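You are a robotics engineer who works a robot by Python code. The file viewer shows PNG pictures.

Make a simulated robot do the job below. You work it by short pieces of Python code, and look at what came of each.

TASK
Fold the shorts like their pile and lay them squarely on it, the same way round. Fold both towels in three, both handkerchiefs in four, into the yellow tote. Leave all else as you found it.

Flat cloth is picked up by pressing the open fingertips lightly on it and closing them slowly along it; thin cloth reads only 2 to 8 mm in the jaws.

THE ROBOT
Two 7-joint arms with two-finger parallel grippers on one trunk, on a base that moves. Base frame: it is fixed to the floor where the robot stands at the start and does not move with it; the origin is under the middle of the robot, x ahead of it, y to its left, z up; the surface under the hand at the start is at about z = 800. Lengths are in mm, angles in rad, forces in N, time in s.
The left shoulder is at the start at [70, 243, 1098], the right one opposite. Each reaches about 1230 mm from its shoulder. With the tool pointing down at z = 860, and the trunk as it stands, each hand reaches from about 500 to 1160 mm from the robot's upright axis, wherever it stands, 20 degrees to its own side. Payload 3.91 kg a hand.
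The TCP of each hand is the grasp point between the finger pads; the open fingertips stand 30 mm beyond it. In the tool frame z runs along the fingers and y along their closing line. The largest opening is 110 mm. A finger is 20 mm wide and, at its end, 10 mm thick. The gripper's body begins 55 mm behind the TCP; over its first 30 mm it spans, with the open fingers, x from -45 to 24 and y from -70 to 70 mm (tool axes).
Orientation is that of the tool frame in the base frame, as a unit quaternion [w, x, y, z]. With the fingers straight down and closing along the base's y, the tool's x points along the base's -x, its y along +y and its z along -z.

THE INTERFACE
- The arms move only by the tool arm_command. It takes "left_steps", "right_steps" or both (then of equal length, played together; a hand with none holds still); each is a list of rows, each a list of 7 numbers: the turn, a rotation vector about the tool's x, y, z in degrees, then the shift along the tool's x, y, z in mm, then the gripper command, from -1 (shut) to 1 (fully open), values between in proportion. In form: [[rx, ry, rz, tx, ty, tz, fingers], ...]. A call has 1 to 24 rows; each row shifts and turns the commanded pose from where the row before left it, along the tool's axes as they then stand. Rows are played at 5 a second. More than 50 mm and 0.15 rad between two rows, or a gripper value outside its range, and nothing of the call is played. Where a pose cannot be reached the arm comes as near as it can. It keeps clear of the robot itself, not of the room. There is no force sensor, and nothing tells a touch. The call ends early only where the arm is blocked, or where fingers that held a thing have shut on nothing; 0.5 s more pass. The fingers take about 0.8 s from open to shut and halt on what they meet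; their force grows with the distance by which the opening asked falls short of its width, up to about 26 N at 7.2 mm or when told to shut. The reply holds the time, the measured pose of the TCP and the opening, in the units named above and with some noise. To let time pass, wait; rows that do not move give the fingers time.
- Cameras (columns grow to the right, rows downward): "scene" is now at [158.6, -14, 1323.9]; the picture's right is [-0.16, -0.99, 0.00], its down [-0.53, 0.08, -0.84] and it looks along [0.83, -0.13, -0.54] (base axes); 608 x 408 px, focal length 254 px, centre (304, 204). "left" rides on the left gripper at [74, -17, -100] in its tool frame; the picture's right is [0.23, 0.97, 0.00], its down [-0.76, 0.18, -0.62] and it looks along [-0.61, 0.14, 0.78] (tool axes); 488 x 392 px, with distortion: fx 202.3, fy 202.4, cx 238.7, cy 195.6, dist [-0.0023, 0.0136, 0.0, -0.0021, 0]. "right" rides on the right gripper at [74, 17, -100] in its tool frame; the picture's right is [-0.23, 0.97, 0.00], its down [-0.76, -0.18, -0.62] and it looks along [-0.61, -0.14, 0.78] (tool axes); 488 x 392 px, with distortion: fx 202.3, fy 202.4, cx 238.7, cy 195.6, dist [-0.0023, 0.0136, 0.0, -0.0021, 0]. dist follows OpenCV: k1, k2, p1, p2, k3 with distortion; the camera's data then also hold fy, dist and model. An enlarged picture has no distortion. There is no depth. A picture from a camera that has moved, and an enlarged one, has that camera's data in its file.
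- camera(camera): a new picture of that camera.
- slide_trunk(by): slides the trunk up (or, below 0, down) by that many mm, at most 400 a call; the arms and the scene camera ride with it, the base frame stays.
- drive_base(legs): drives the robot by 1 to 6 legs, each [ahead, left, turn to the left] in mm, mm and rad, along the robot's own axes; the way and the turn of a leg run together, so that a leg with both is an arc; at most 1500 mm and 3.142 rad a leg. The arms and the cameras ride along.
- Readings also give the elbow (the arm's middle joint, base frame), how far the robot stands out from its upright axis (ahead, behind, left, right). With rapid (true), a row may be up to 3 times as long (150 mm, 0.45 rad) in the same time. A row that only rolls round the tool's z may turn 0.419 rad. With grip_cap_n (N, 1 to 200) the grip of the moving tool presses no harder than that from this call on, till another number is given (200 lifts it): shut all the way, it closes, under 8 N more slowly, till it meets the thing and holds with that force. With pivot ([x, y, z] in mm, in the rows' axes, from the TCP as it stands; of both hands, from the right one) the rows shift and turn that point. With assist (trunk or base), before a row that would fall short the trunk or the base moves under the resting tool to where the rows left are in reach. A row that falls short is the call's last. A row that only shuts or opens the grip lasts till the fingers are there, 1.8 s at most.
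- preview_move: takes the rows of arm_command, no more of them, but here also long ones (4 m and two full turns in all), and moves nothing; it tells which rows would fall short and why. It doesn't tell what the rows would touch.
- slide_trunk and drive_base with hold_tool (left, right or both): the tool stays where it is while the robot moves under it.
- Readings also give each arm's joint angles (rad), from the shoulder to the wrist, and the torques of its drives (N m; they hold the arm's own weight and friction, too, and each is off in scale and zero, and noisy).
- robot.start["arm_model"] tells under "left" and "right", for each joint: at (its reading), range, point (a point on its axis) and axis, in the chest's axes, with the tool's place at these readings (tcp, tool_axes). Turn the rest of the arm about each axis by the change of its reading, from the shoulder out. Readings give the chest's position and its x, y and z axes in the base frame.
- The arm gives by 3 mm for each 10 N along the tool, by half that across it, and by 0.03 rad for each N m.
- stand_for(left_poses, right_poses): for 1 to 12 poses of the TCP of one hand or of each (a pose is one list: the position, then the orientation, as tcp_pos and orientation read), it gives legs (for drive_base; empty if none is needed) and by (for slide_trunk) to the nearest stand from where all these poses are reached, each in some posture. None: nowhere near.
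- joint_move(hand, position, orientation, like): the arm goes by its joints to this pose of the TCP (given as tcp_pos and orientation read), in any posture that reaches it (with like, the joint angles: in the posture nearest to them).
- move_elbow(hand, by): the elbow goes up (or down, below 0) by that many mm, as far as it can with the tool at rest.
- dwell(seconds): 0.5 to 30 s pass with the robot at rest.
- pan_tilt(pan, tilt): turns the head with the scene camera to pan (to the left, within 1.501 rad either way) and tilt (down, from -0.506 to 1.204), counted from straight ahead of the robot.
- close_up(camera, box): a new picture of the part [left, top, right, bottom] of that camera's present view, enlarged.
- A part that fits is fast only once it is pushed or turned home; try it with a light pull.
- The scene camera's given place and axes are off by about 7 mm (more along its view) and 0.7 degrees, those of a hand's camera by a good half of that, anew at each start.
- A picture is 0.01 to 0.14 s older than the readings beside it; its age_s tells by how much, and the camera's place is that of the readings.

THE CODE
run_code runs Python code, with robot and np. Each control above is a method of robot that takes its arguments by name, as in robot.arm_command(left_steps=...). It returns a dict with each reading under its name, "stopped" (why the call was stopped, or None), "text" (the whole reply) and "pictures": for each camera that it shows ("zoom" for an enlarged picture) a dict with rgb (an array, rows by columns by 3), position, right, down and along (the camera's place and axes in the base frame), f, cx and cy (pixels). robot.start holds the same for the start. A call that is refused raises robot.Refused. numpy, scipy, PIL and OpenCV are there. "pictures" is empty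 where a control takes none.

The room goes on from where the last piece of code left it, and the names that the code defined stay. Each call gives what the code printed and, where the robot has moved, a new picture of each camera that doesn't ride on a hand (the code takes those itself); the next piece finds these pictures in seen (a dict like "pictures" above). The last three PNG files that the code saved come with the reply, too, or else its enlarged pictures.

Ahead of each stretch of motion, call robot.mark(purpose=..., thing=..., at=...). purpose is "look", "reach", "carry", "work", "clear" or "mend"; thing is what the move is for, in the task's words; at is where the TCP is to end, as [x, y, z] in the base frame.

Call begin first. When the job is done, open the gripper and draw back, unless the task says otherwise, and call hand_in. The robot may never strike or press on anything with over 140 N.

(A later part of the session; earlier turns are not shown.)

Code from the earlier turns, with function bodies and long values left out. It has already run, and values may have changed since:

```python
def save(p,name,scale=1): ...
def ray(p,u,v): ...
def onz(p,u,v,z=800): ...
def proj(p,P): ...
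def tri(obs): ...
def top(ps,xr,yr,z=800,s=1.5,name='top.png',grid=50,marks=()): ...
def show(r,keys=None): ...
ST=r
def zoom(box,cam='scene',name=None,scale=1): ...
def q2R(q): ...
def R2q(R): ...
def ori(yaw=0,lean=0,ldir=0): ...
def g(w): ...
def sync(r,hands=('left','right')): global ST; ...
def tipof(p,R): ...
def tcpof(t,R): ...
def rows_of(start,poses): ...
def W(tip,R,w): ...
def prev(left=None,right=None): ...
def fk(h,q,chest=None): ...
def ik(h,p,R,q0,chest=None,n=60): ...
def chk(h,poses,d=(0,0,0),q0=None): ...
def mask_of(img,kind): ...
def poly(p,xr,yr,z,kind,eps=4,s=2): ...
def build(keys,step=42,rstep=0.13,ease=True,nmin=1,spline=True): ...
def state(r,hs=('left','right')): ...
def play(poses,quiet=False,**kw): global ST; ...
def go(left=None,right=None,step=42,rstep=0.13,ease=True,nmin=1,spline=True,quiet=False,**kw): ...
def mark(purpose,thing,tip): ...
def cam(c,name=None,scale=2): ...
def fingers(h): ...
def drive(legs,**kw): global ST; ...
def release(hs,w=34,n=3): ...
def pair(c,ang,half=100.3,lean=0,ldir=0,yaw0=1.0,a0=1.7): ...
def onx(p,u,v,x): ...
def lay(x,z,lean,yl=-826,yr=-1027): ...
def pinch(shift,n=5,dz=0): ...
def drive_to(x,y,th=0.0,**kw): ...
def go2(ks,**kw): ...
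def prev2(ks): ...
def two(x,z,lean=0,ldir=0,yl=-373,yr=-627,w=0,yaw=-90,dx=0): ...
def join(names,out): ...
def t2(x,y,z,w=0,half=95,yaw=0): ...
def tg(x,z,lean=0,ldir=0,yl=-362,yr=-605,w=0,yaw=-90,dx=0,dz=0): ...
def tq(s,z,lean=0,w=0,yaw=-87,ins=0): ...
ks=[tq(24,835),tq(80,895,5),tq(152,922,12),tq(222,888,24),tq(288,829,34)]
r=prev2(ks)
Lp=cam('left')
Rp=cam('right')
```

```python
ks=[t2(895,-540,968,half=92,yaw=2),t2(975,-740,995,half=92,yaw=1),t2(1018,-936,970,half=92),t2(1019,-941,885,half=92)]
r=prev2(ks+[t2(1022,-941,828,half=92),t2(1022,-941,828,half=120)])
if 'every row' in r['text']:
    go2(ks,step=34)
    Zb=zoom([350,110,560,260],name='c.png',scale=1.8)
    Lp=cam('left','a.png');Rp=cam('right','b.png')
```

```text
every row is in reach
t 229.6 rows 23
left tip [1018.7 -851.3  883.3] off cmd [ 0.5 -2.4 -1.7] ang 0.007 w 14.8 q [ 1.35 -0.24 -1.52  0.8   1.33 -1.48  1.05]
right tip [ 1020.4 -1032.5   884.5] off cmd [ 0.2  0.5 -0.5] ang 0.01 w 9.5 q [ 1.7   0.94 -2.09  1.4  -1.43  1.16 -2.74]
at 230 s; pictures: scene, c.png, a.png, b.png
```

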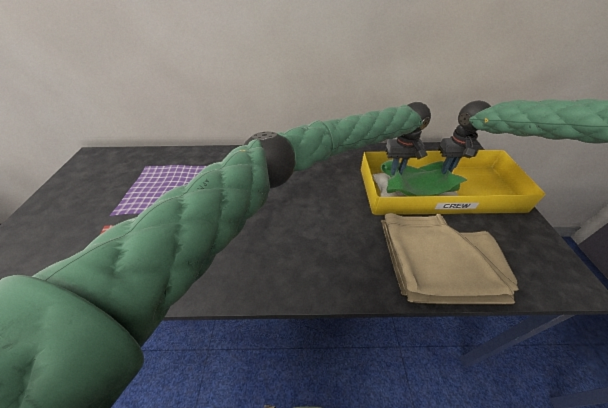

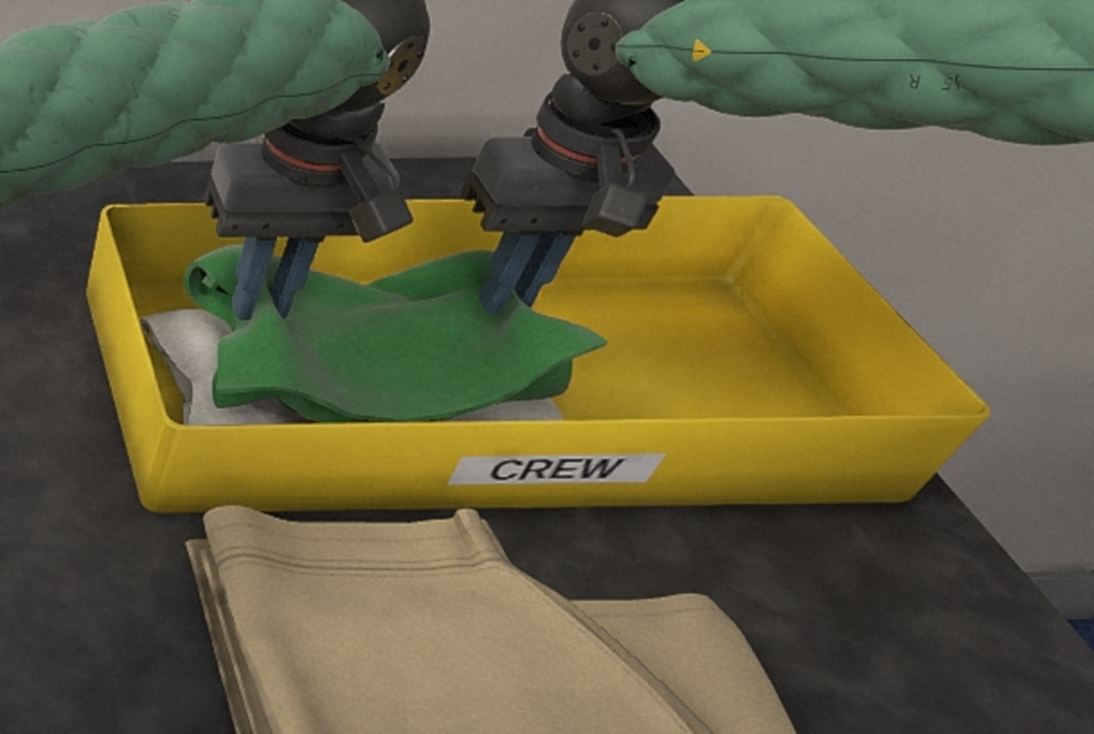

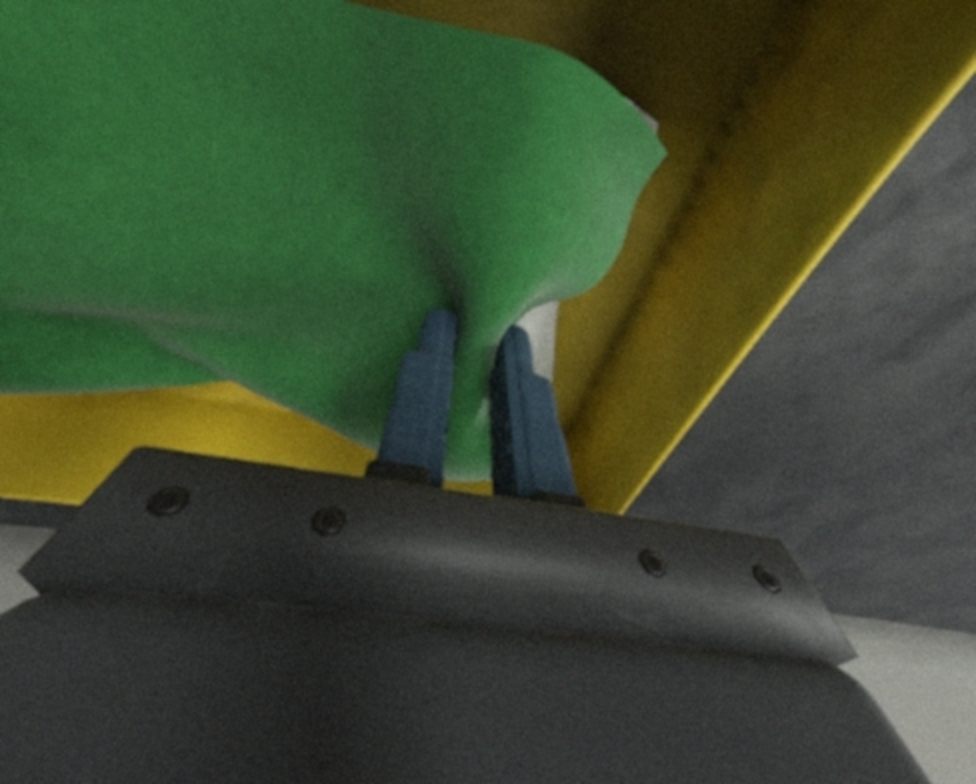

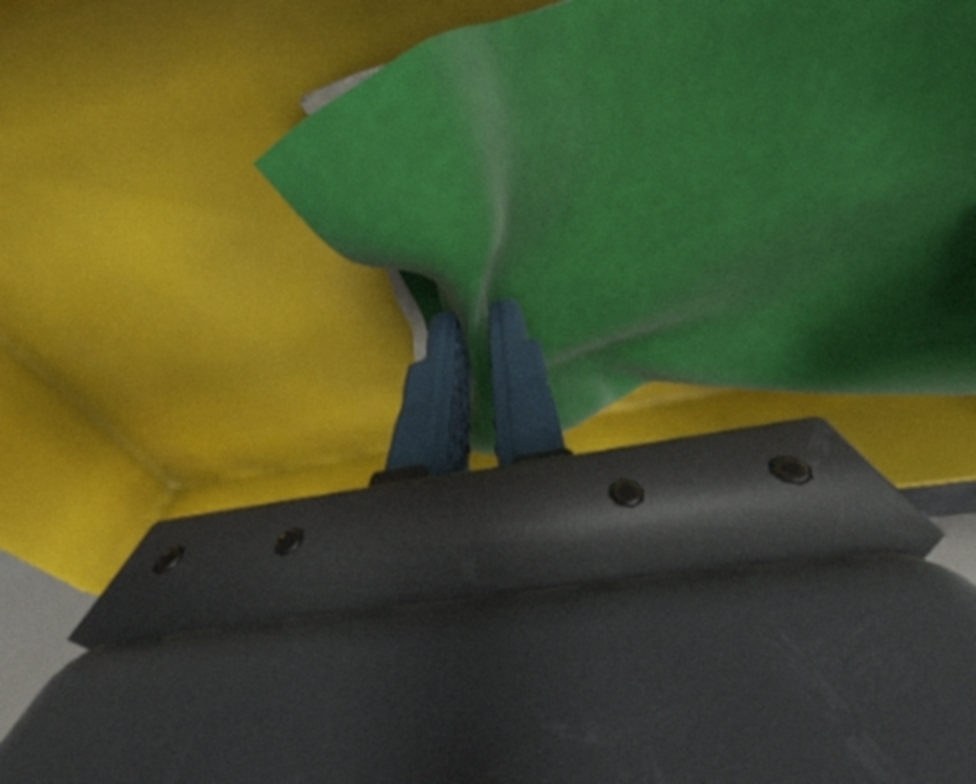

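```python
go2([t2(1023,-940,829,half=94)],step=18)
mark('clear','green towel',[990,-980,975])
ps=[t2(1023,-940,z,w=w,half=h) for w,h,z in [(24,99,828),(34,105,826),(44,111,825),(54,117,825),(56,119,825)]]
play({'left':[p[0] for p in ps],'right':[p[1] for p in ps]})
go2([t2(1023,-940,885,w=56,half=120),t2(970,-830,975,w=45,half=130,yaw=-25)],step=34)
Zb=zoom([360,145,490,215],name='c.png',scale=2)
Rp=cam('right','b.png')
top(Rp,(900,1150),(-1130,-760),835,3,'a.png',20)
```

```text
t 231.2 rows 4
left tip [1022.  -848.2  832. ] off cmd [-0.2 -2.3  3. ] ang 0.007 w 14.8 q [ 1.3  -0.27 -1.56  0.72  1.32 -1.42  1.  ]
right tip [ 1024.1 -1033.1   831.3] off cmd [-0.3  0.8  2.3] ang 0.014 w 9.4 q [ 1.62  0.91 -2.09  1.34 -1.43  1.1  -2.76]
t 232.7 rows 5
left tip [1022.2 -825.5  826.6] off cmd [ 0.1 -4.3  1.6] ang 0.009 w 54.9 q [ 1.29 -0.2  -1.55  0.8   1.32 -1.42  1.02]
right tip [ 1025.3 -1056.1   825.4] off cmd [1.1 2.5 0.4] ang 0.015 w 55.3 q [ 1.62  0.92 -2.1   1.3  -1.4   1.09 -2.82]
t 235.1 rows 7
left tip [ 968.6 -701.3  974.2] off cmd [-0.4 -1.3 -0.8] ang 0.003 w 44.6 q [ 1.42  0.13 -1.5   1.37  1.41 -1.59  0.79]
right tip [ 970.7 -959.4  974.5] off cmd [-0.5  0.7 -0.5] ang 0.007 w 46.3 q [ 1.85  0.99 -2.09  1.64 -1.45  1.26 -2.12]
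at 235 s; pictures: scene, c.png, b.png, a.png
```

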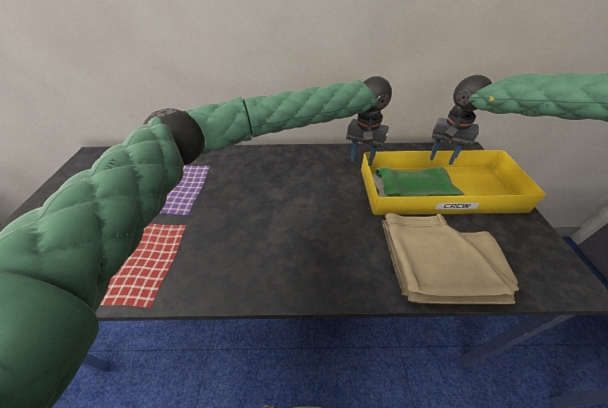

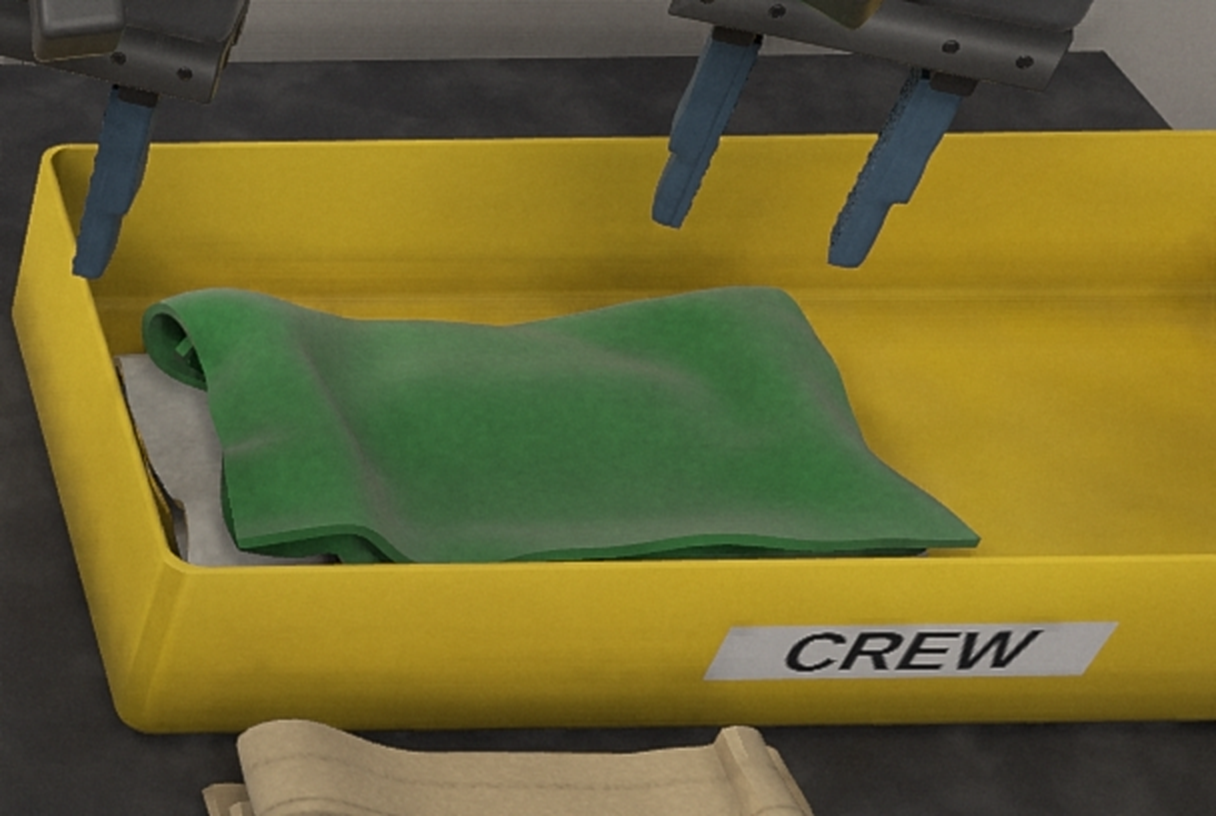

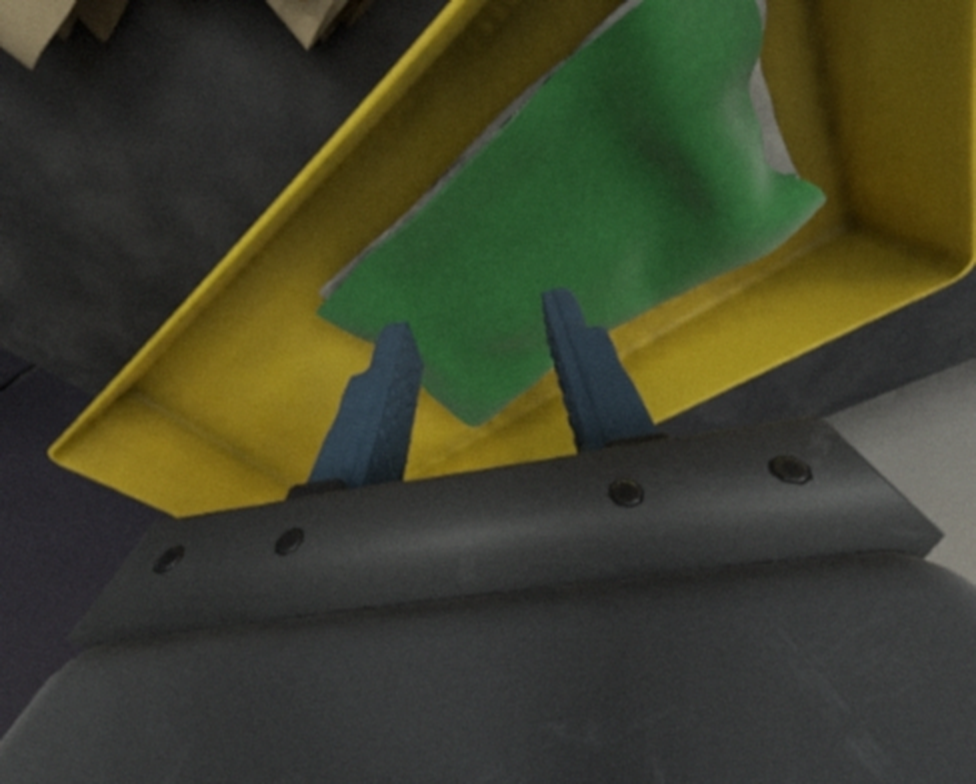

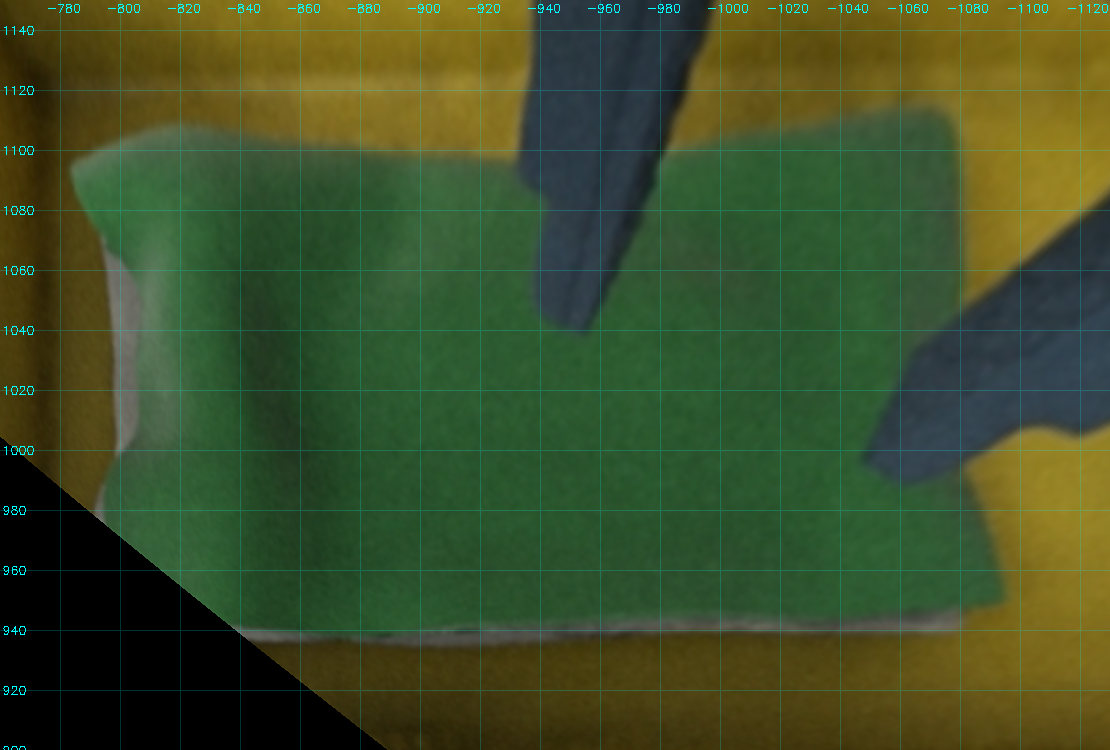

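```python
Za=zoom([368,158,420,200],name='a.png',scale=2)
Lp=cam('left','b.png')
```

```text
at 235 s; pictures: a.png, b.png
```

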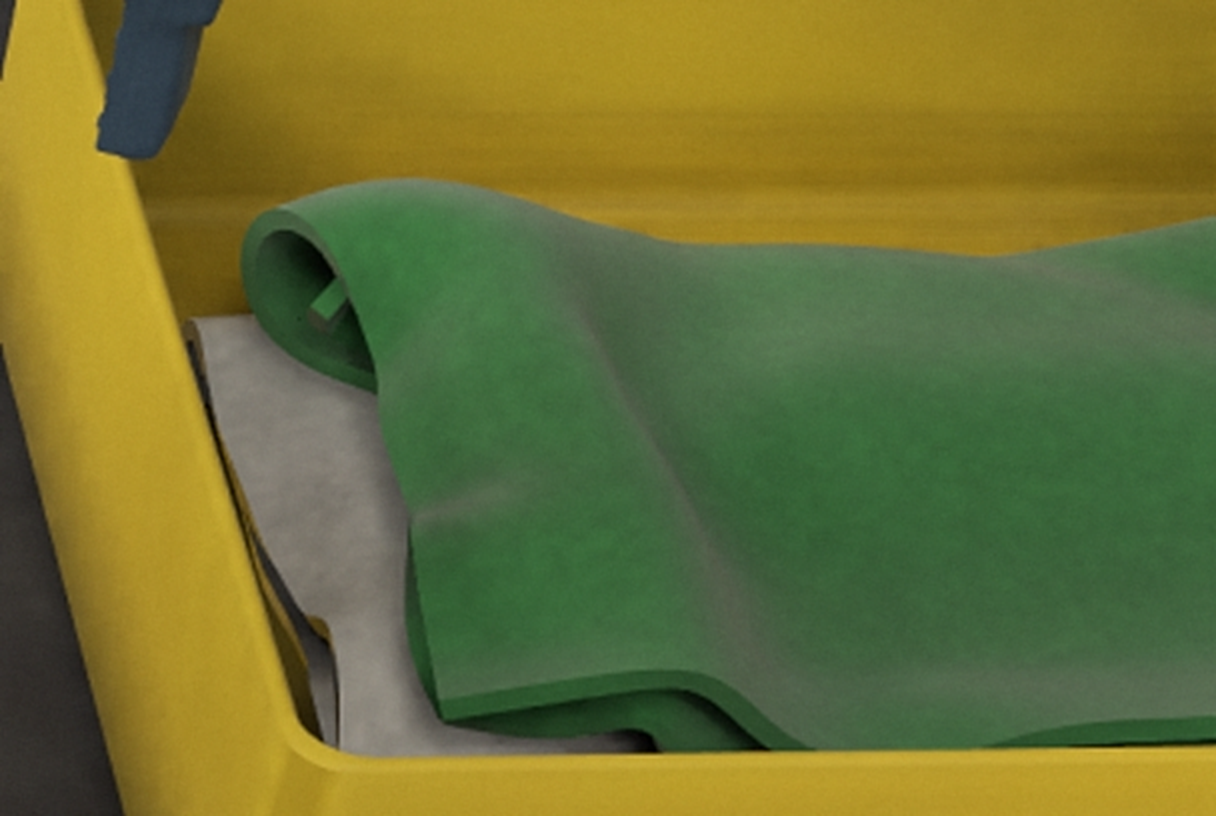

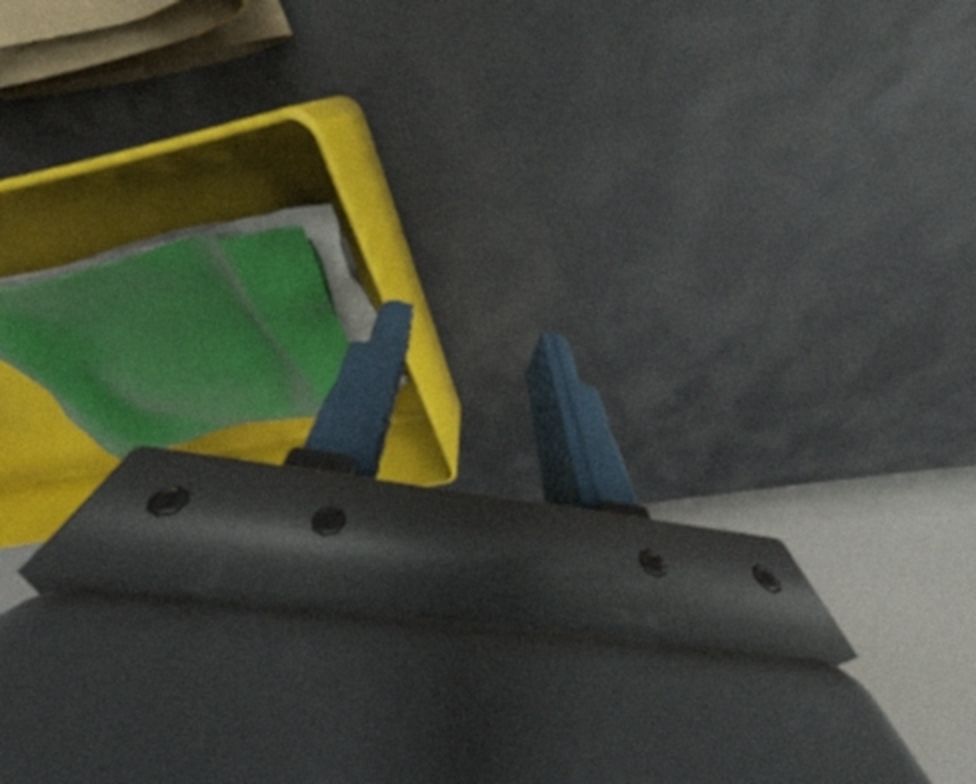

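```python
Lz=zoom([70,90,210,215],'left','b.png',2.2)
Rz=zoom([290,0,430,130],'right','c.png',2.2)
print('green near-left',tri([(Za,440/2,712/2),(Lp,303/2,226/2)]))
print('ridge near',tri([(Za,690/2,675/2),(Lp,212/2,235/2)]))
print('far-left tube',tri([(Za,250/2,235/2),(Rp,824/2,195/2)]))
print('white far-left',tri([(Za,190/2,322/2),(Lp,403/2,380/2)]))
```

```text
green near-left (array([ 947.5320067 , -804.6288252 ,  848.67887346]), [0.6, 0.6])
ridge near (array([ 936.57306352, -843.76087784,  870.3994819 ]), [2.9, 2.9])
far-left tube (array([1078.40945785, -793.13457627,  854.36127386]), [0.3, 0.3])
white far-left (array([1089.779804  , -791.57020032,  822.6149738 ]), [2.1, 2.1])
at 235 s; pictures: b.png, c.png
```

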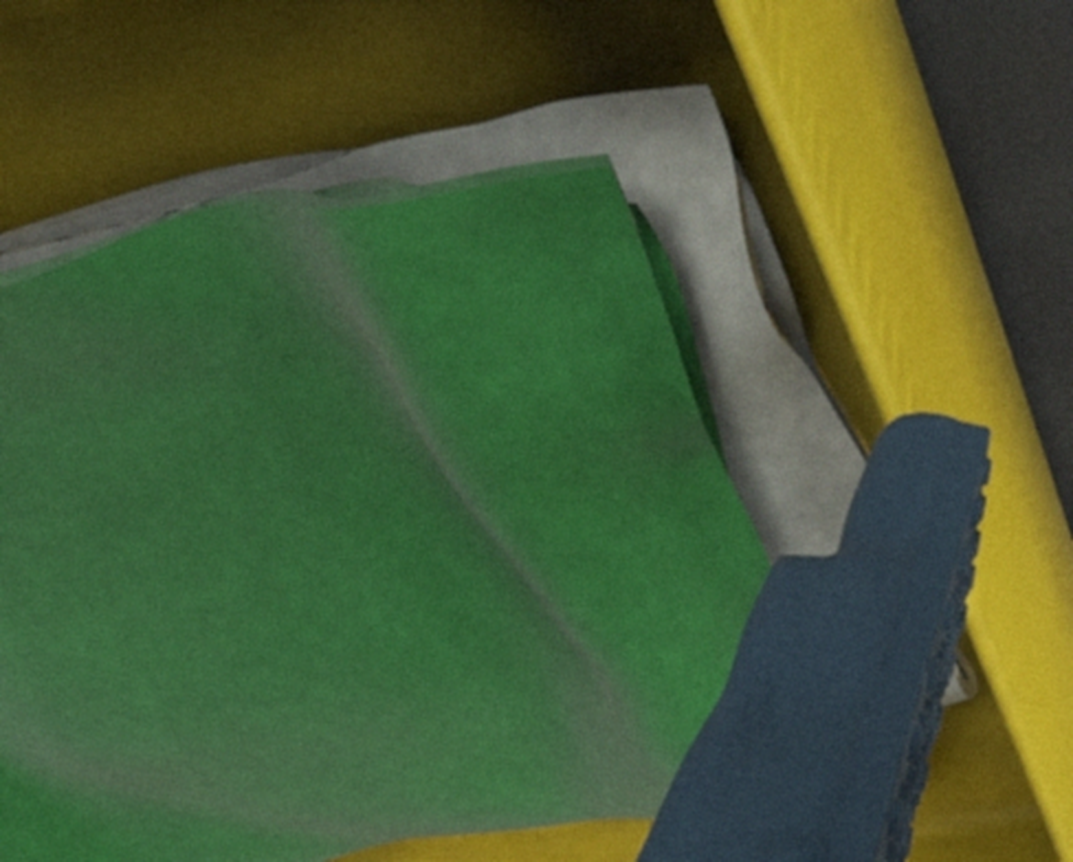

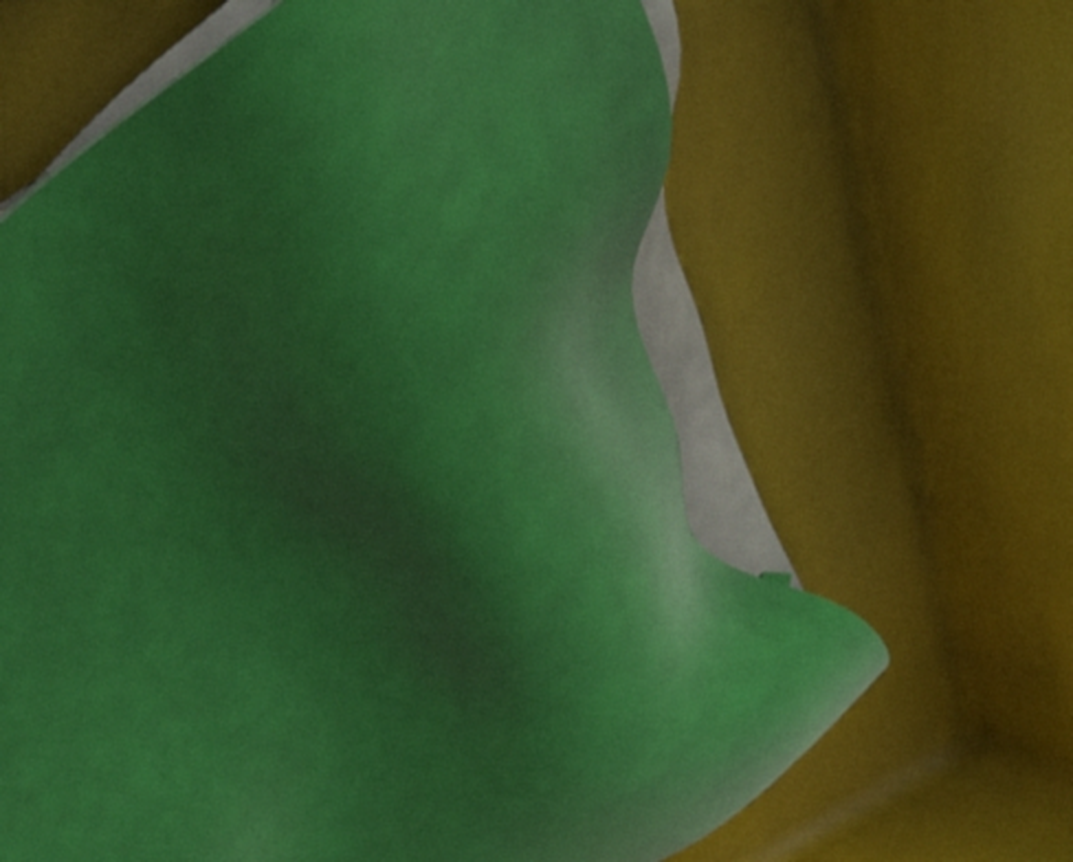

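```python
sync(ST)
mark('mend','green towel',[1018,-800,828])
Lk=[W([1005,-800,945],ori(-70),80),W([1016,-846,890],ori(-90),84)]
Rk=[W([880,-960,980],ori(-50),45),W([800,-935,980],ori(-70),42)]
Lk2=[W([1016,-838,858],ori(-90),84),W([1016,-822,834],ori(-90),84),W([1016,-803,825],ori(-90),84)]
r=prev(Lk+Lk2,Rk+[Rk[-1]]*3)
if 'every row' in r['text']:
    go(left=Lk,right=Rk,step=36,rstep=0.14,quiet=True)
    go(left=Lk2,step=12)
    Za=zoom([360,145,490,215],name='a.png',scale=2)
    Lp=cam('left','b.png')
```

```text
every row is in reach
t 239.9 rows 8
left tip [1017.3 -805.6  829.3] off cmd [ 1.1 -2.4  4.3] ang 0.008 w 83.3 q [ 1.32 -0.15 -1.61  0.88  1.37 -1.4  -0.52]
at 242 s; pictures: scene, a.png, b.png
```

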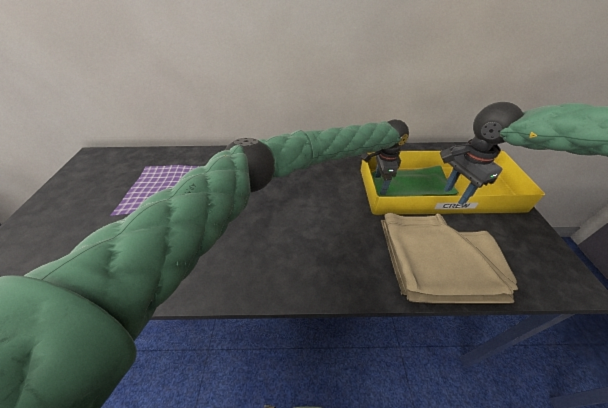

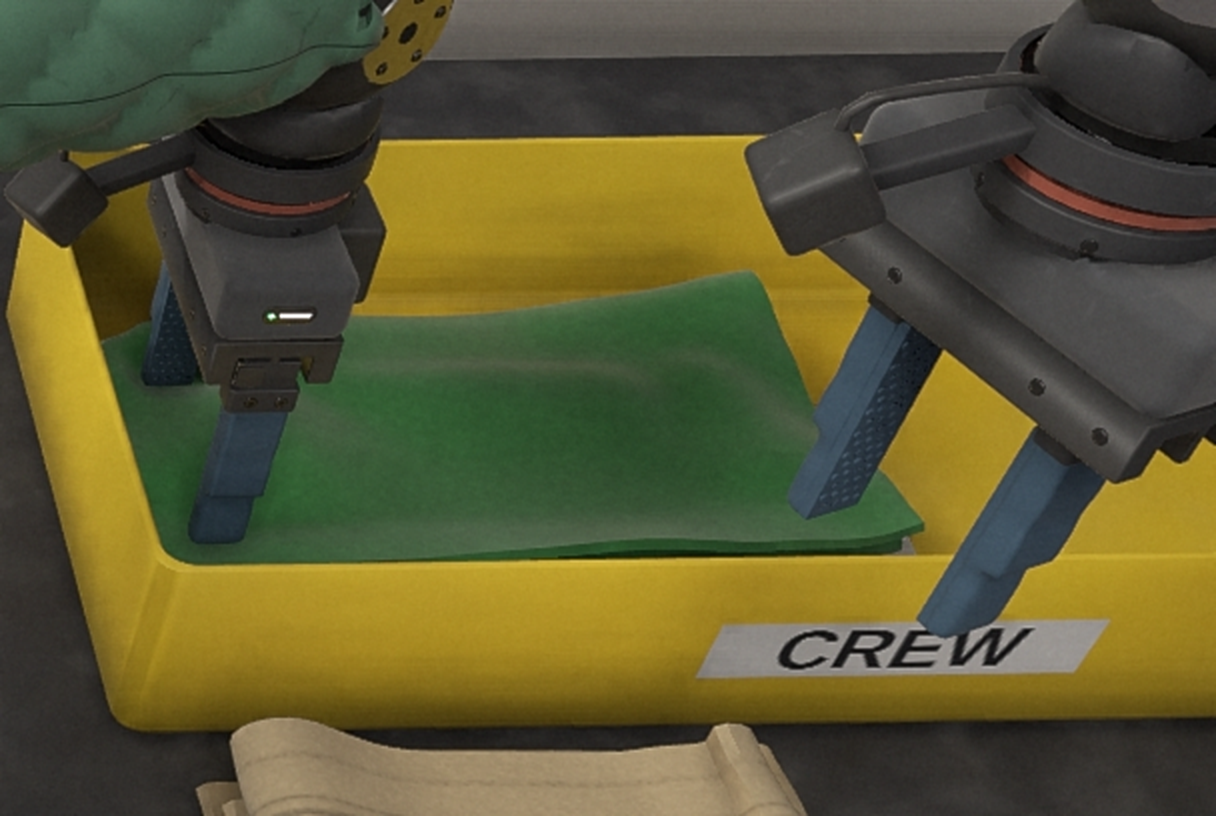

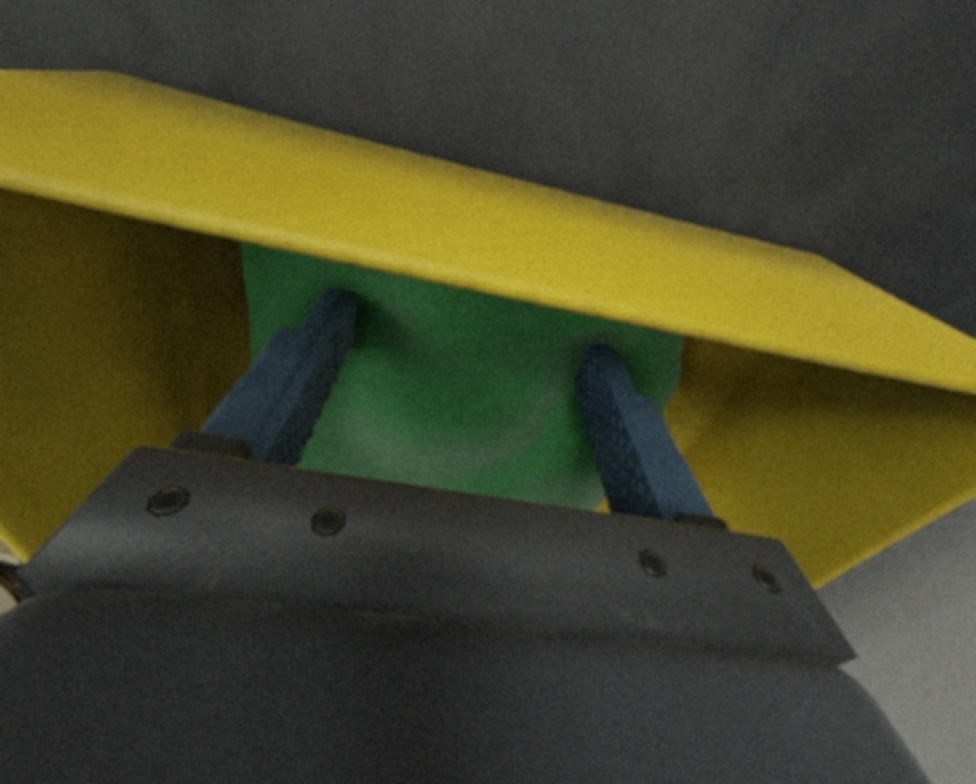

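```python
mark('clear','green towel',[1010,-800,930])
Lk=[W([1016,-805,880],ori(-90),84),W([1000,-780,950],ori(-90),70),W([860,-560,965],ori(-90),45),W([700,-390,930],ori(-90),40)]
Rk=[W([790,-925,980],ori(-72),42),W([780,-900,980],ori(-76),42),W([740,-790,965],ori(-85),40),W([700,-640,930],ori(-90),40)]
r=prev(Lk,Rk)
if 'every row' in r['text']:
    go(left=Lk,right=Rk,step=42,rstep=0.14)
    Za=zoom([360,145,490,215],name='a.png',scale=2)
```

```text
every row is in reach
t 246.7 rows 18
left tip [ 699.3 -389.9  930.3] off cmd [-0.8  0.   0.3] ang 0.007 w 41.6 q [ 1.37  0.82 -1.62  2.29  1.32 -1.51 -0.09]
right tip [ 700.1 -639.9  931.7] off cmd [0.2 0.1 1.7] ang 0.003 w 40.3 q [ 1.8   0.74 -2.1   2.29 -1.7   1.18 -0.04]
at 247 s; pictures: scene, a.png
```

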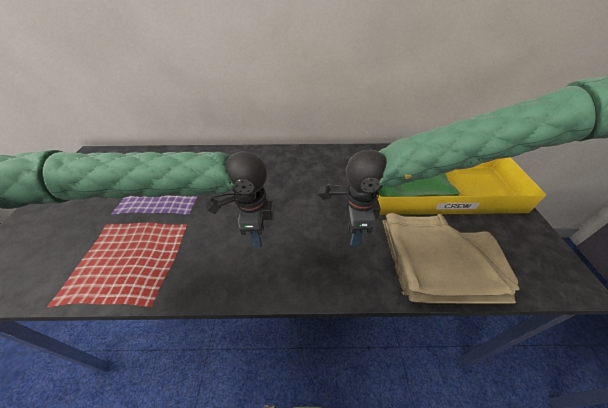

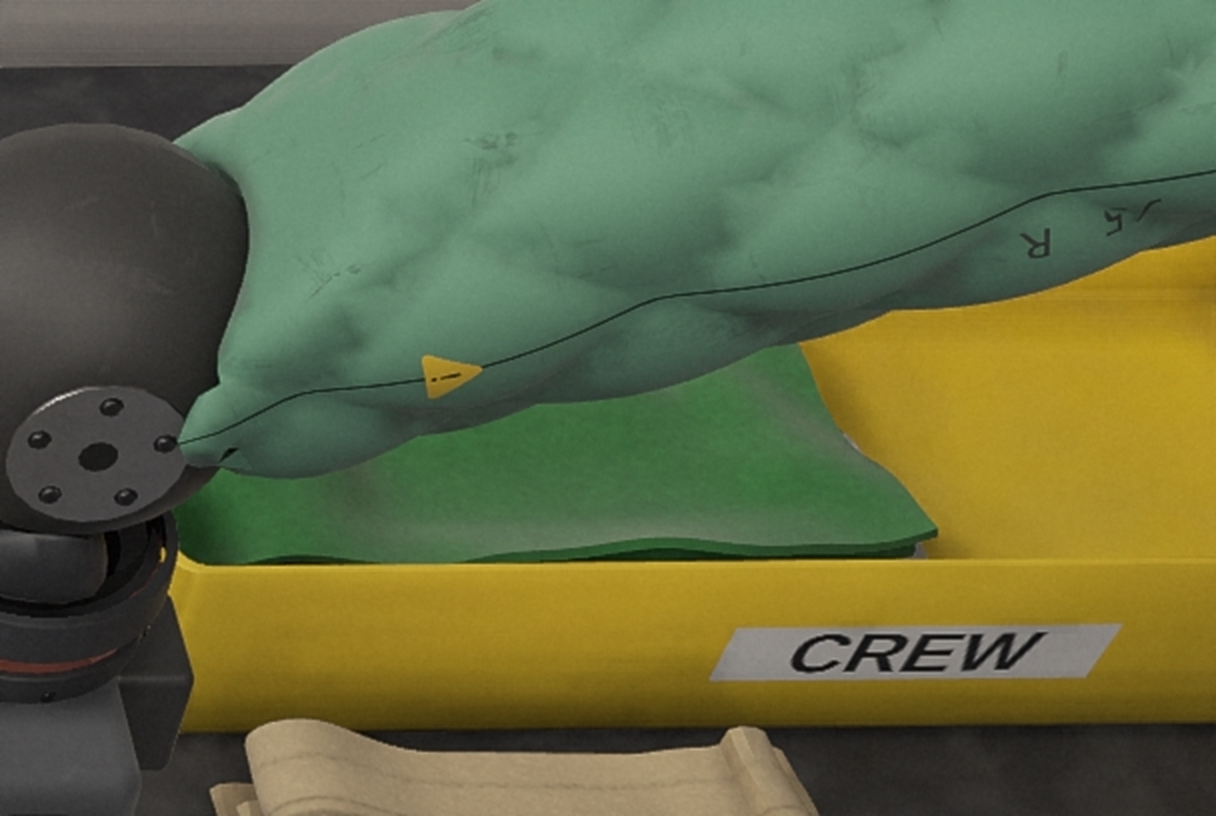

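```python
mark('reach','red handkerchief',[592,-90,800])
drive_to(100,30)
S5=cam('scene')
ZR=zoom([215,150,395,320],name='c.png',scale=1.8)
top(ZR,(530,900),(-160,220),802,2.5,'a.png',20)
Lp=cam('left');Rp=cam('right')
top(Lp,(530,900),(20,220),802,2.5,'t1.png',20,fingers('left'))
top(Rp,(530,900),(-160,40),802,2.5,'t2.png',20,fingers('right'))
join(['t1.png','t2.png'],'b.png')
```

```text
drive None [102.3, 36.5, 0.007] t 250.4
left tip [650.7 159.5 930.4] off cmd [0. 0. 0.] ang 0.0 w 41.6 q [ 1.37  0.82 -1.62  2.29  1.32 -1.51 -0.09]
right tip [650.8 -90.5 930.5] off cmd [0. 0. 0.] ang 0.0 w 40.3 q [ 1.8   0.74 -2.1   2.29 -1.7   1.18 -0.04]
at 250 s; pictures: scene, c.png, a.png, b.png
```

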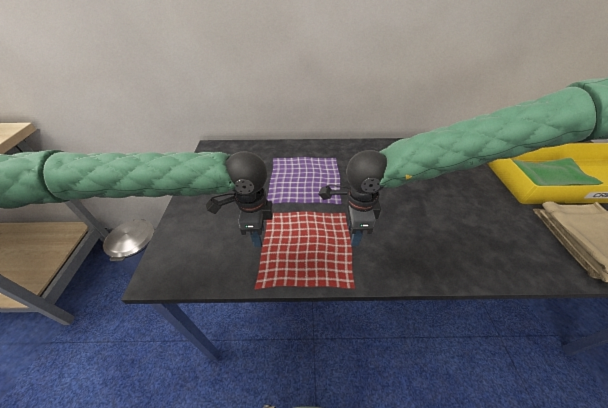

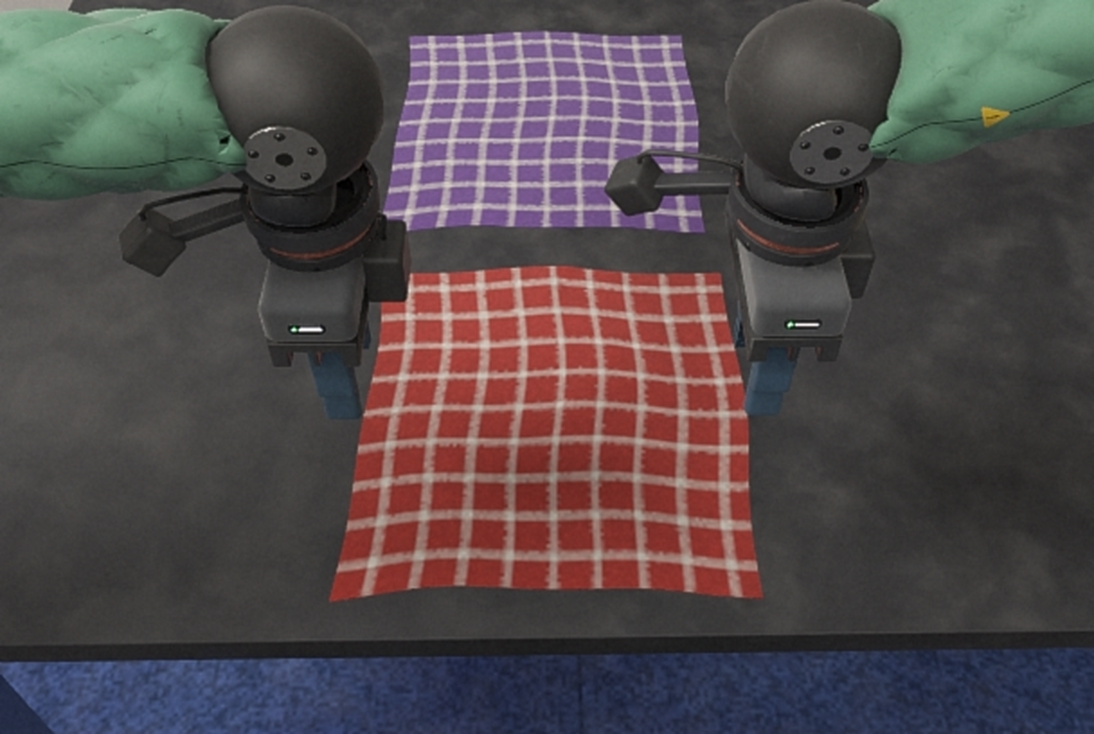

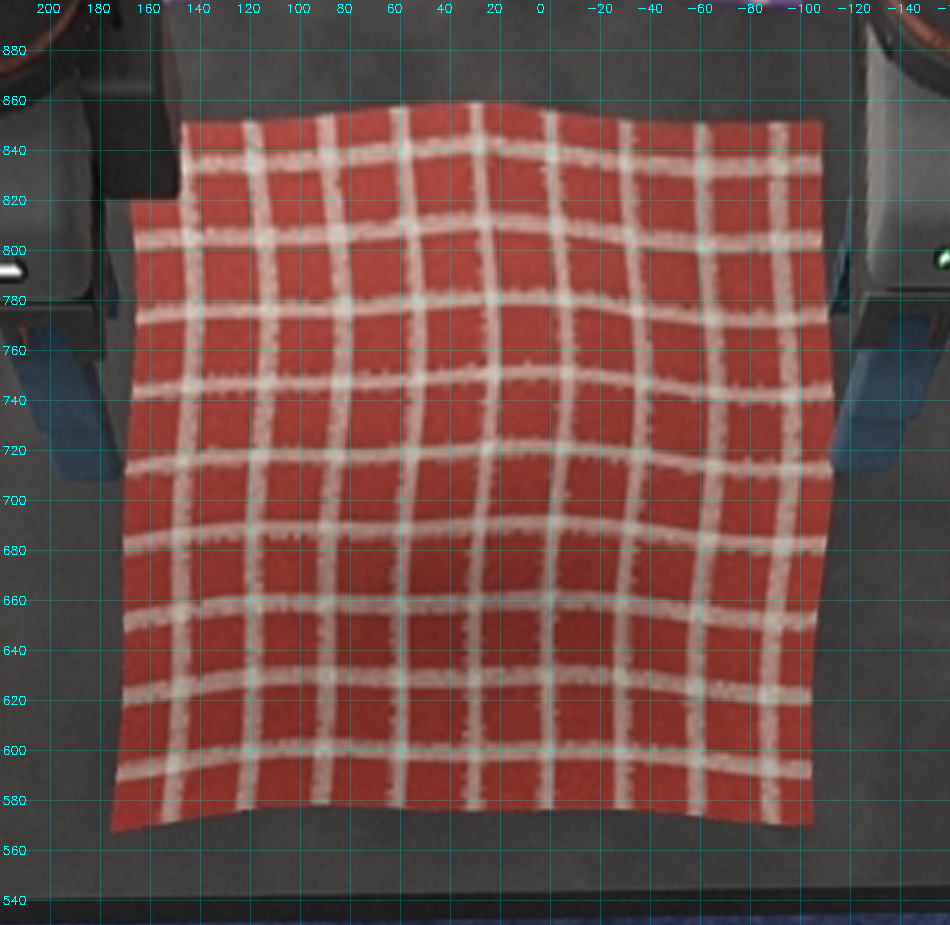

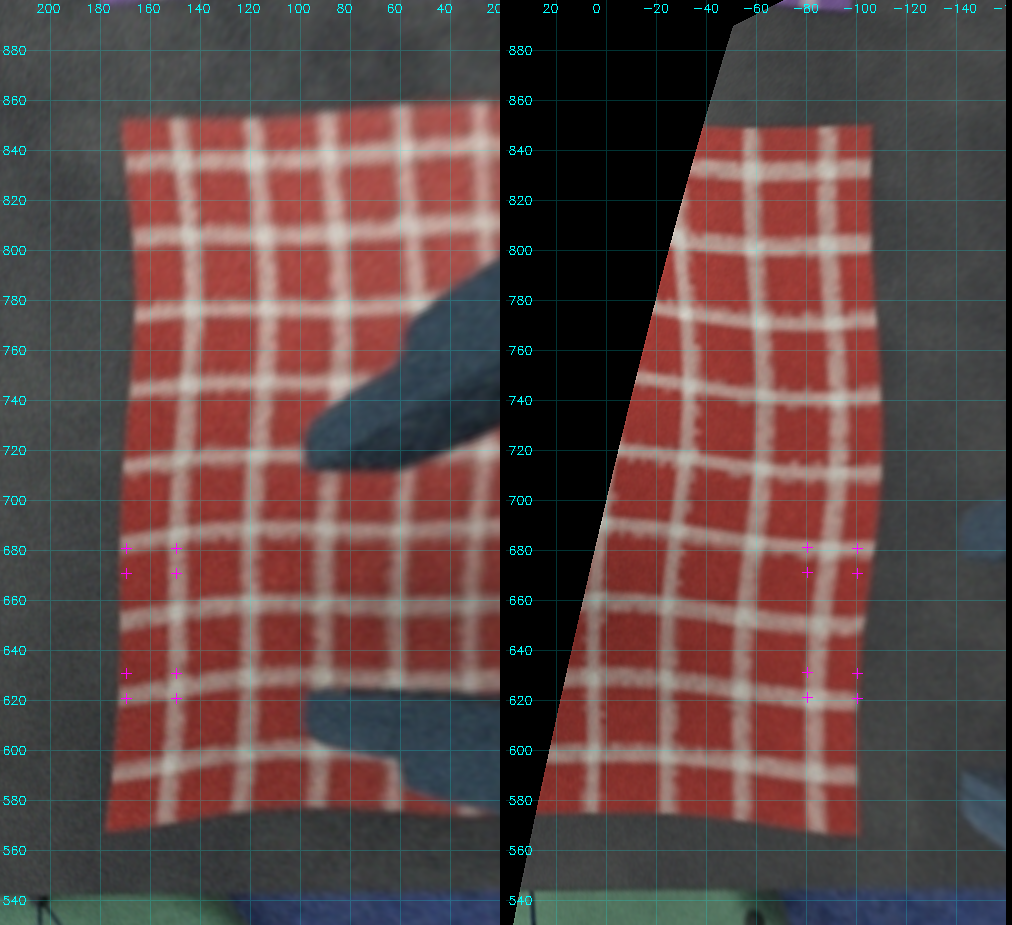

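```python
go(left=[W([598,158,850],ori(-90),30),W([590,158,812],ori(-90),30),W([590,158,798.5],ori(-90),30)],
   right=[W([596,-85,850],ori(-90),30),W([588,-85,812],ori(-90),30),W([588,-85,798.5],ori(-90),30)],step=24)
mark('work','red handkerchief',[818,-90,818])
Lp=cam('left','a.png')
pinch({'left':(9,0),'right':(9,0)},n=4)
Lp=cam('left','b.png');Rp=cam('right','c.png')
```

```text
t 252.4 rows 7
left tip [590.4 158.  801.2] off cmd [0.4 0.  2.7] ang 0.003 w 30.4 q [ 1.2   0.81 -1.76  2.3   1.06 -1.42 -0.02]
right tip [587.5 -84.2 801.1] off cmd [-0.5  0.8  2.6] ang 0.002 w 28.6 q [ 1.6   0.69 -2.21  2.3  -2.01  1.1   0.15]
t 253.7 rows 6
left tip [597.9 157.2 801.2] off cmd [-1.1 -0.7  2.7] ang 0.005 w 8.6 q [ 1.2   0.81 -1.75  2.28  1.07 -1.41 -0.04]
right tip [595.6 -83.3 801.2] off cmd [-1.3  1.5  2.7] ang 0.009 w 3.8 q [ 1.6   0.69 -2.2   2.29 -2.    1.1   0.12]
at 254 s; pictures: scene, a.png, b.png, c.png
```

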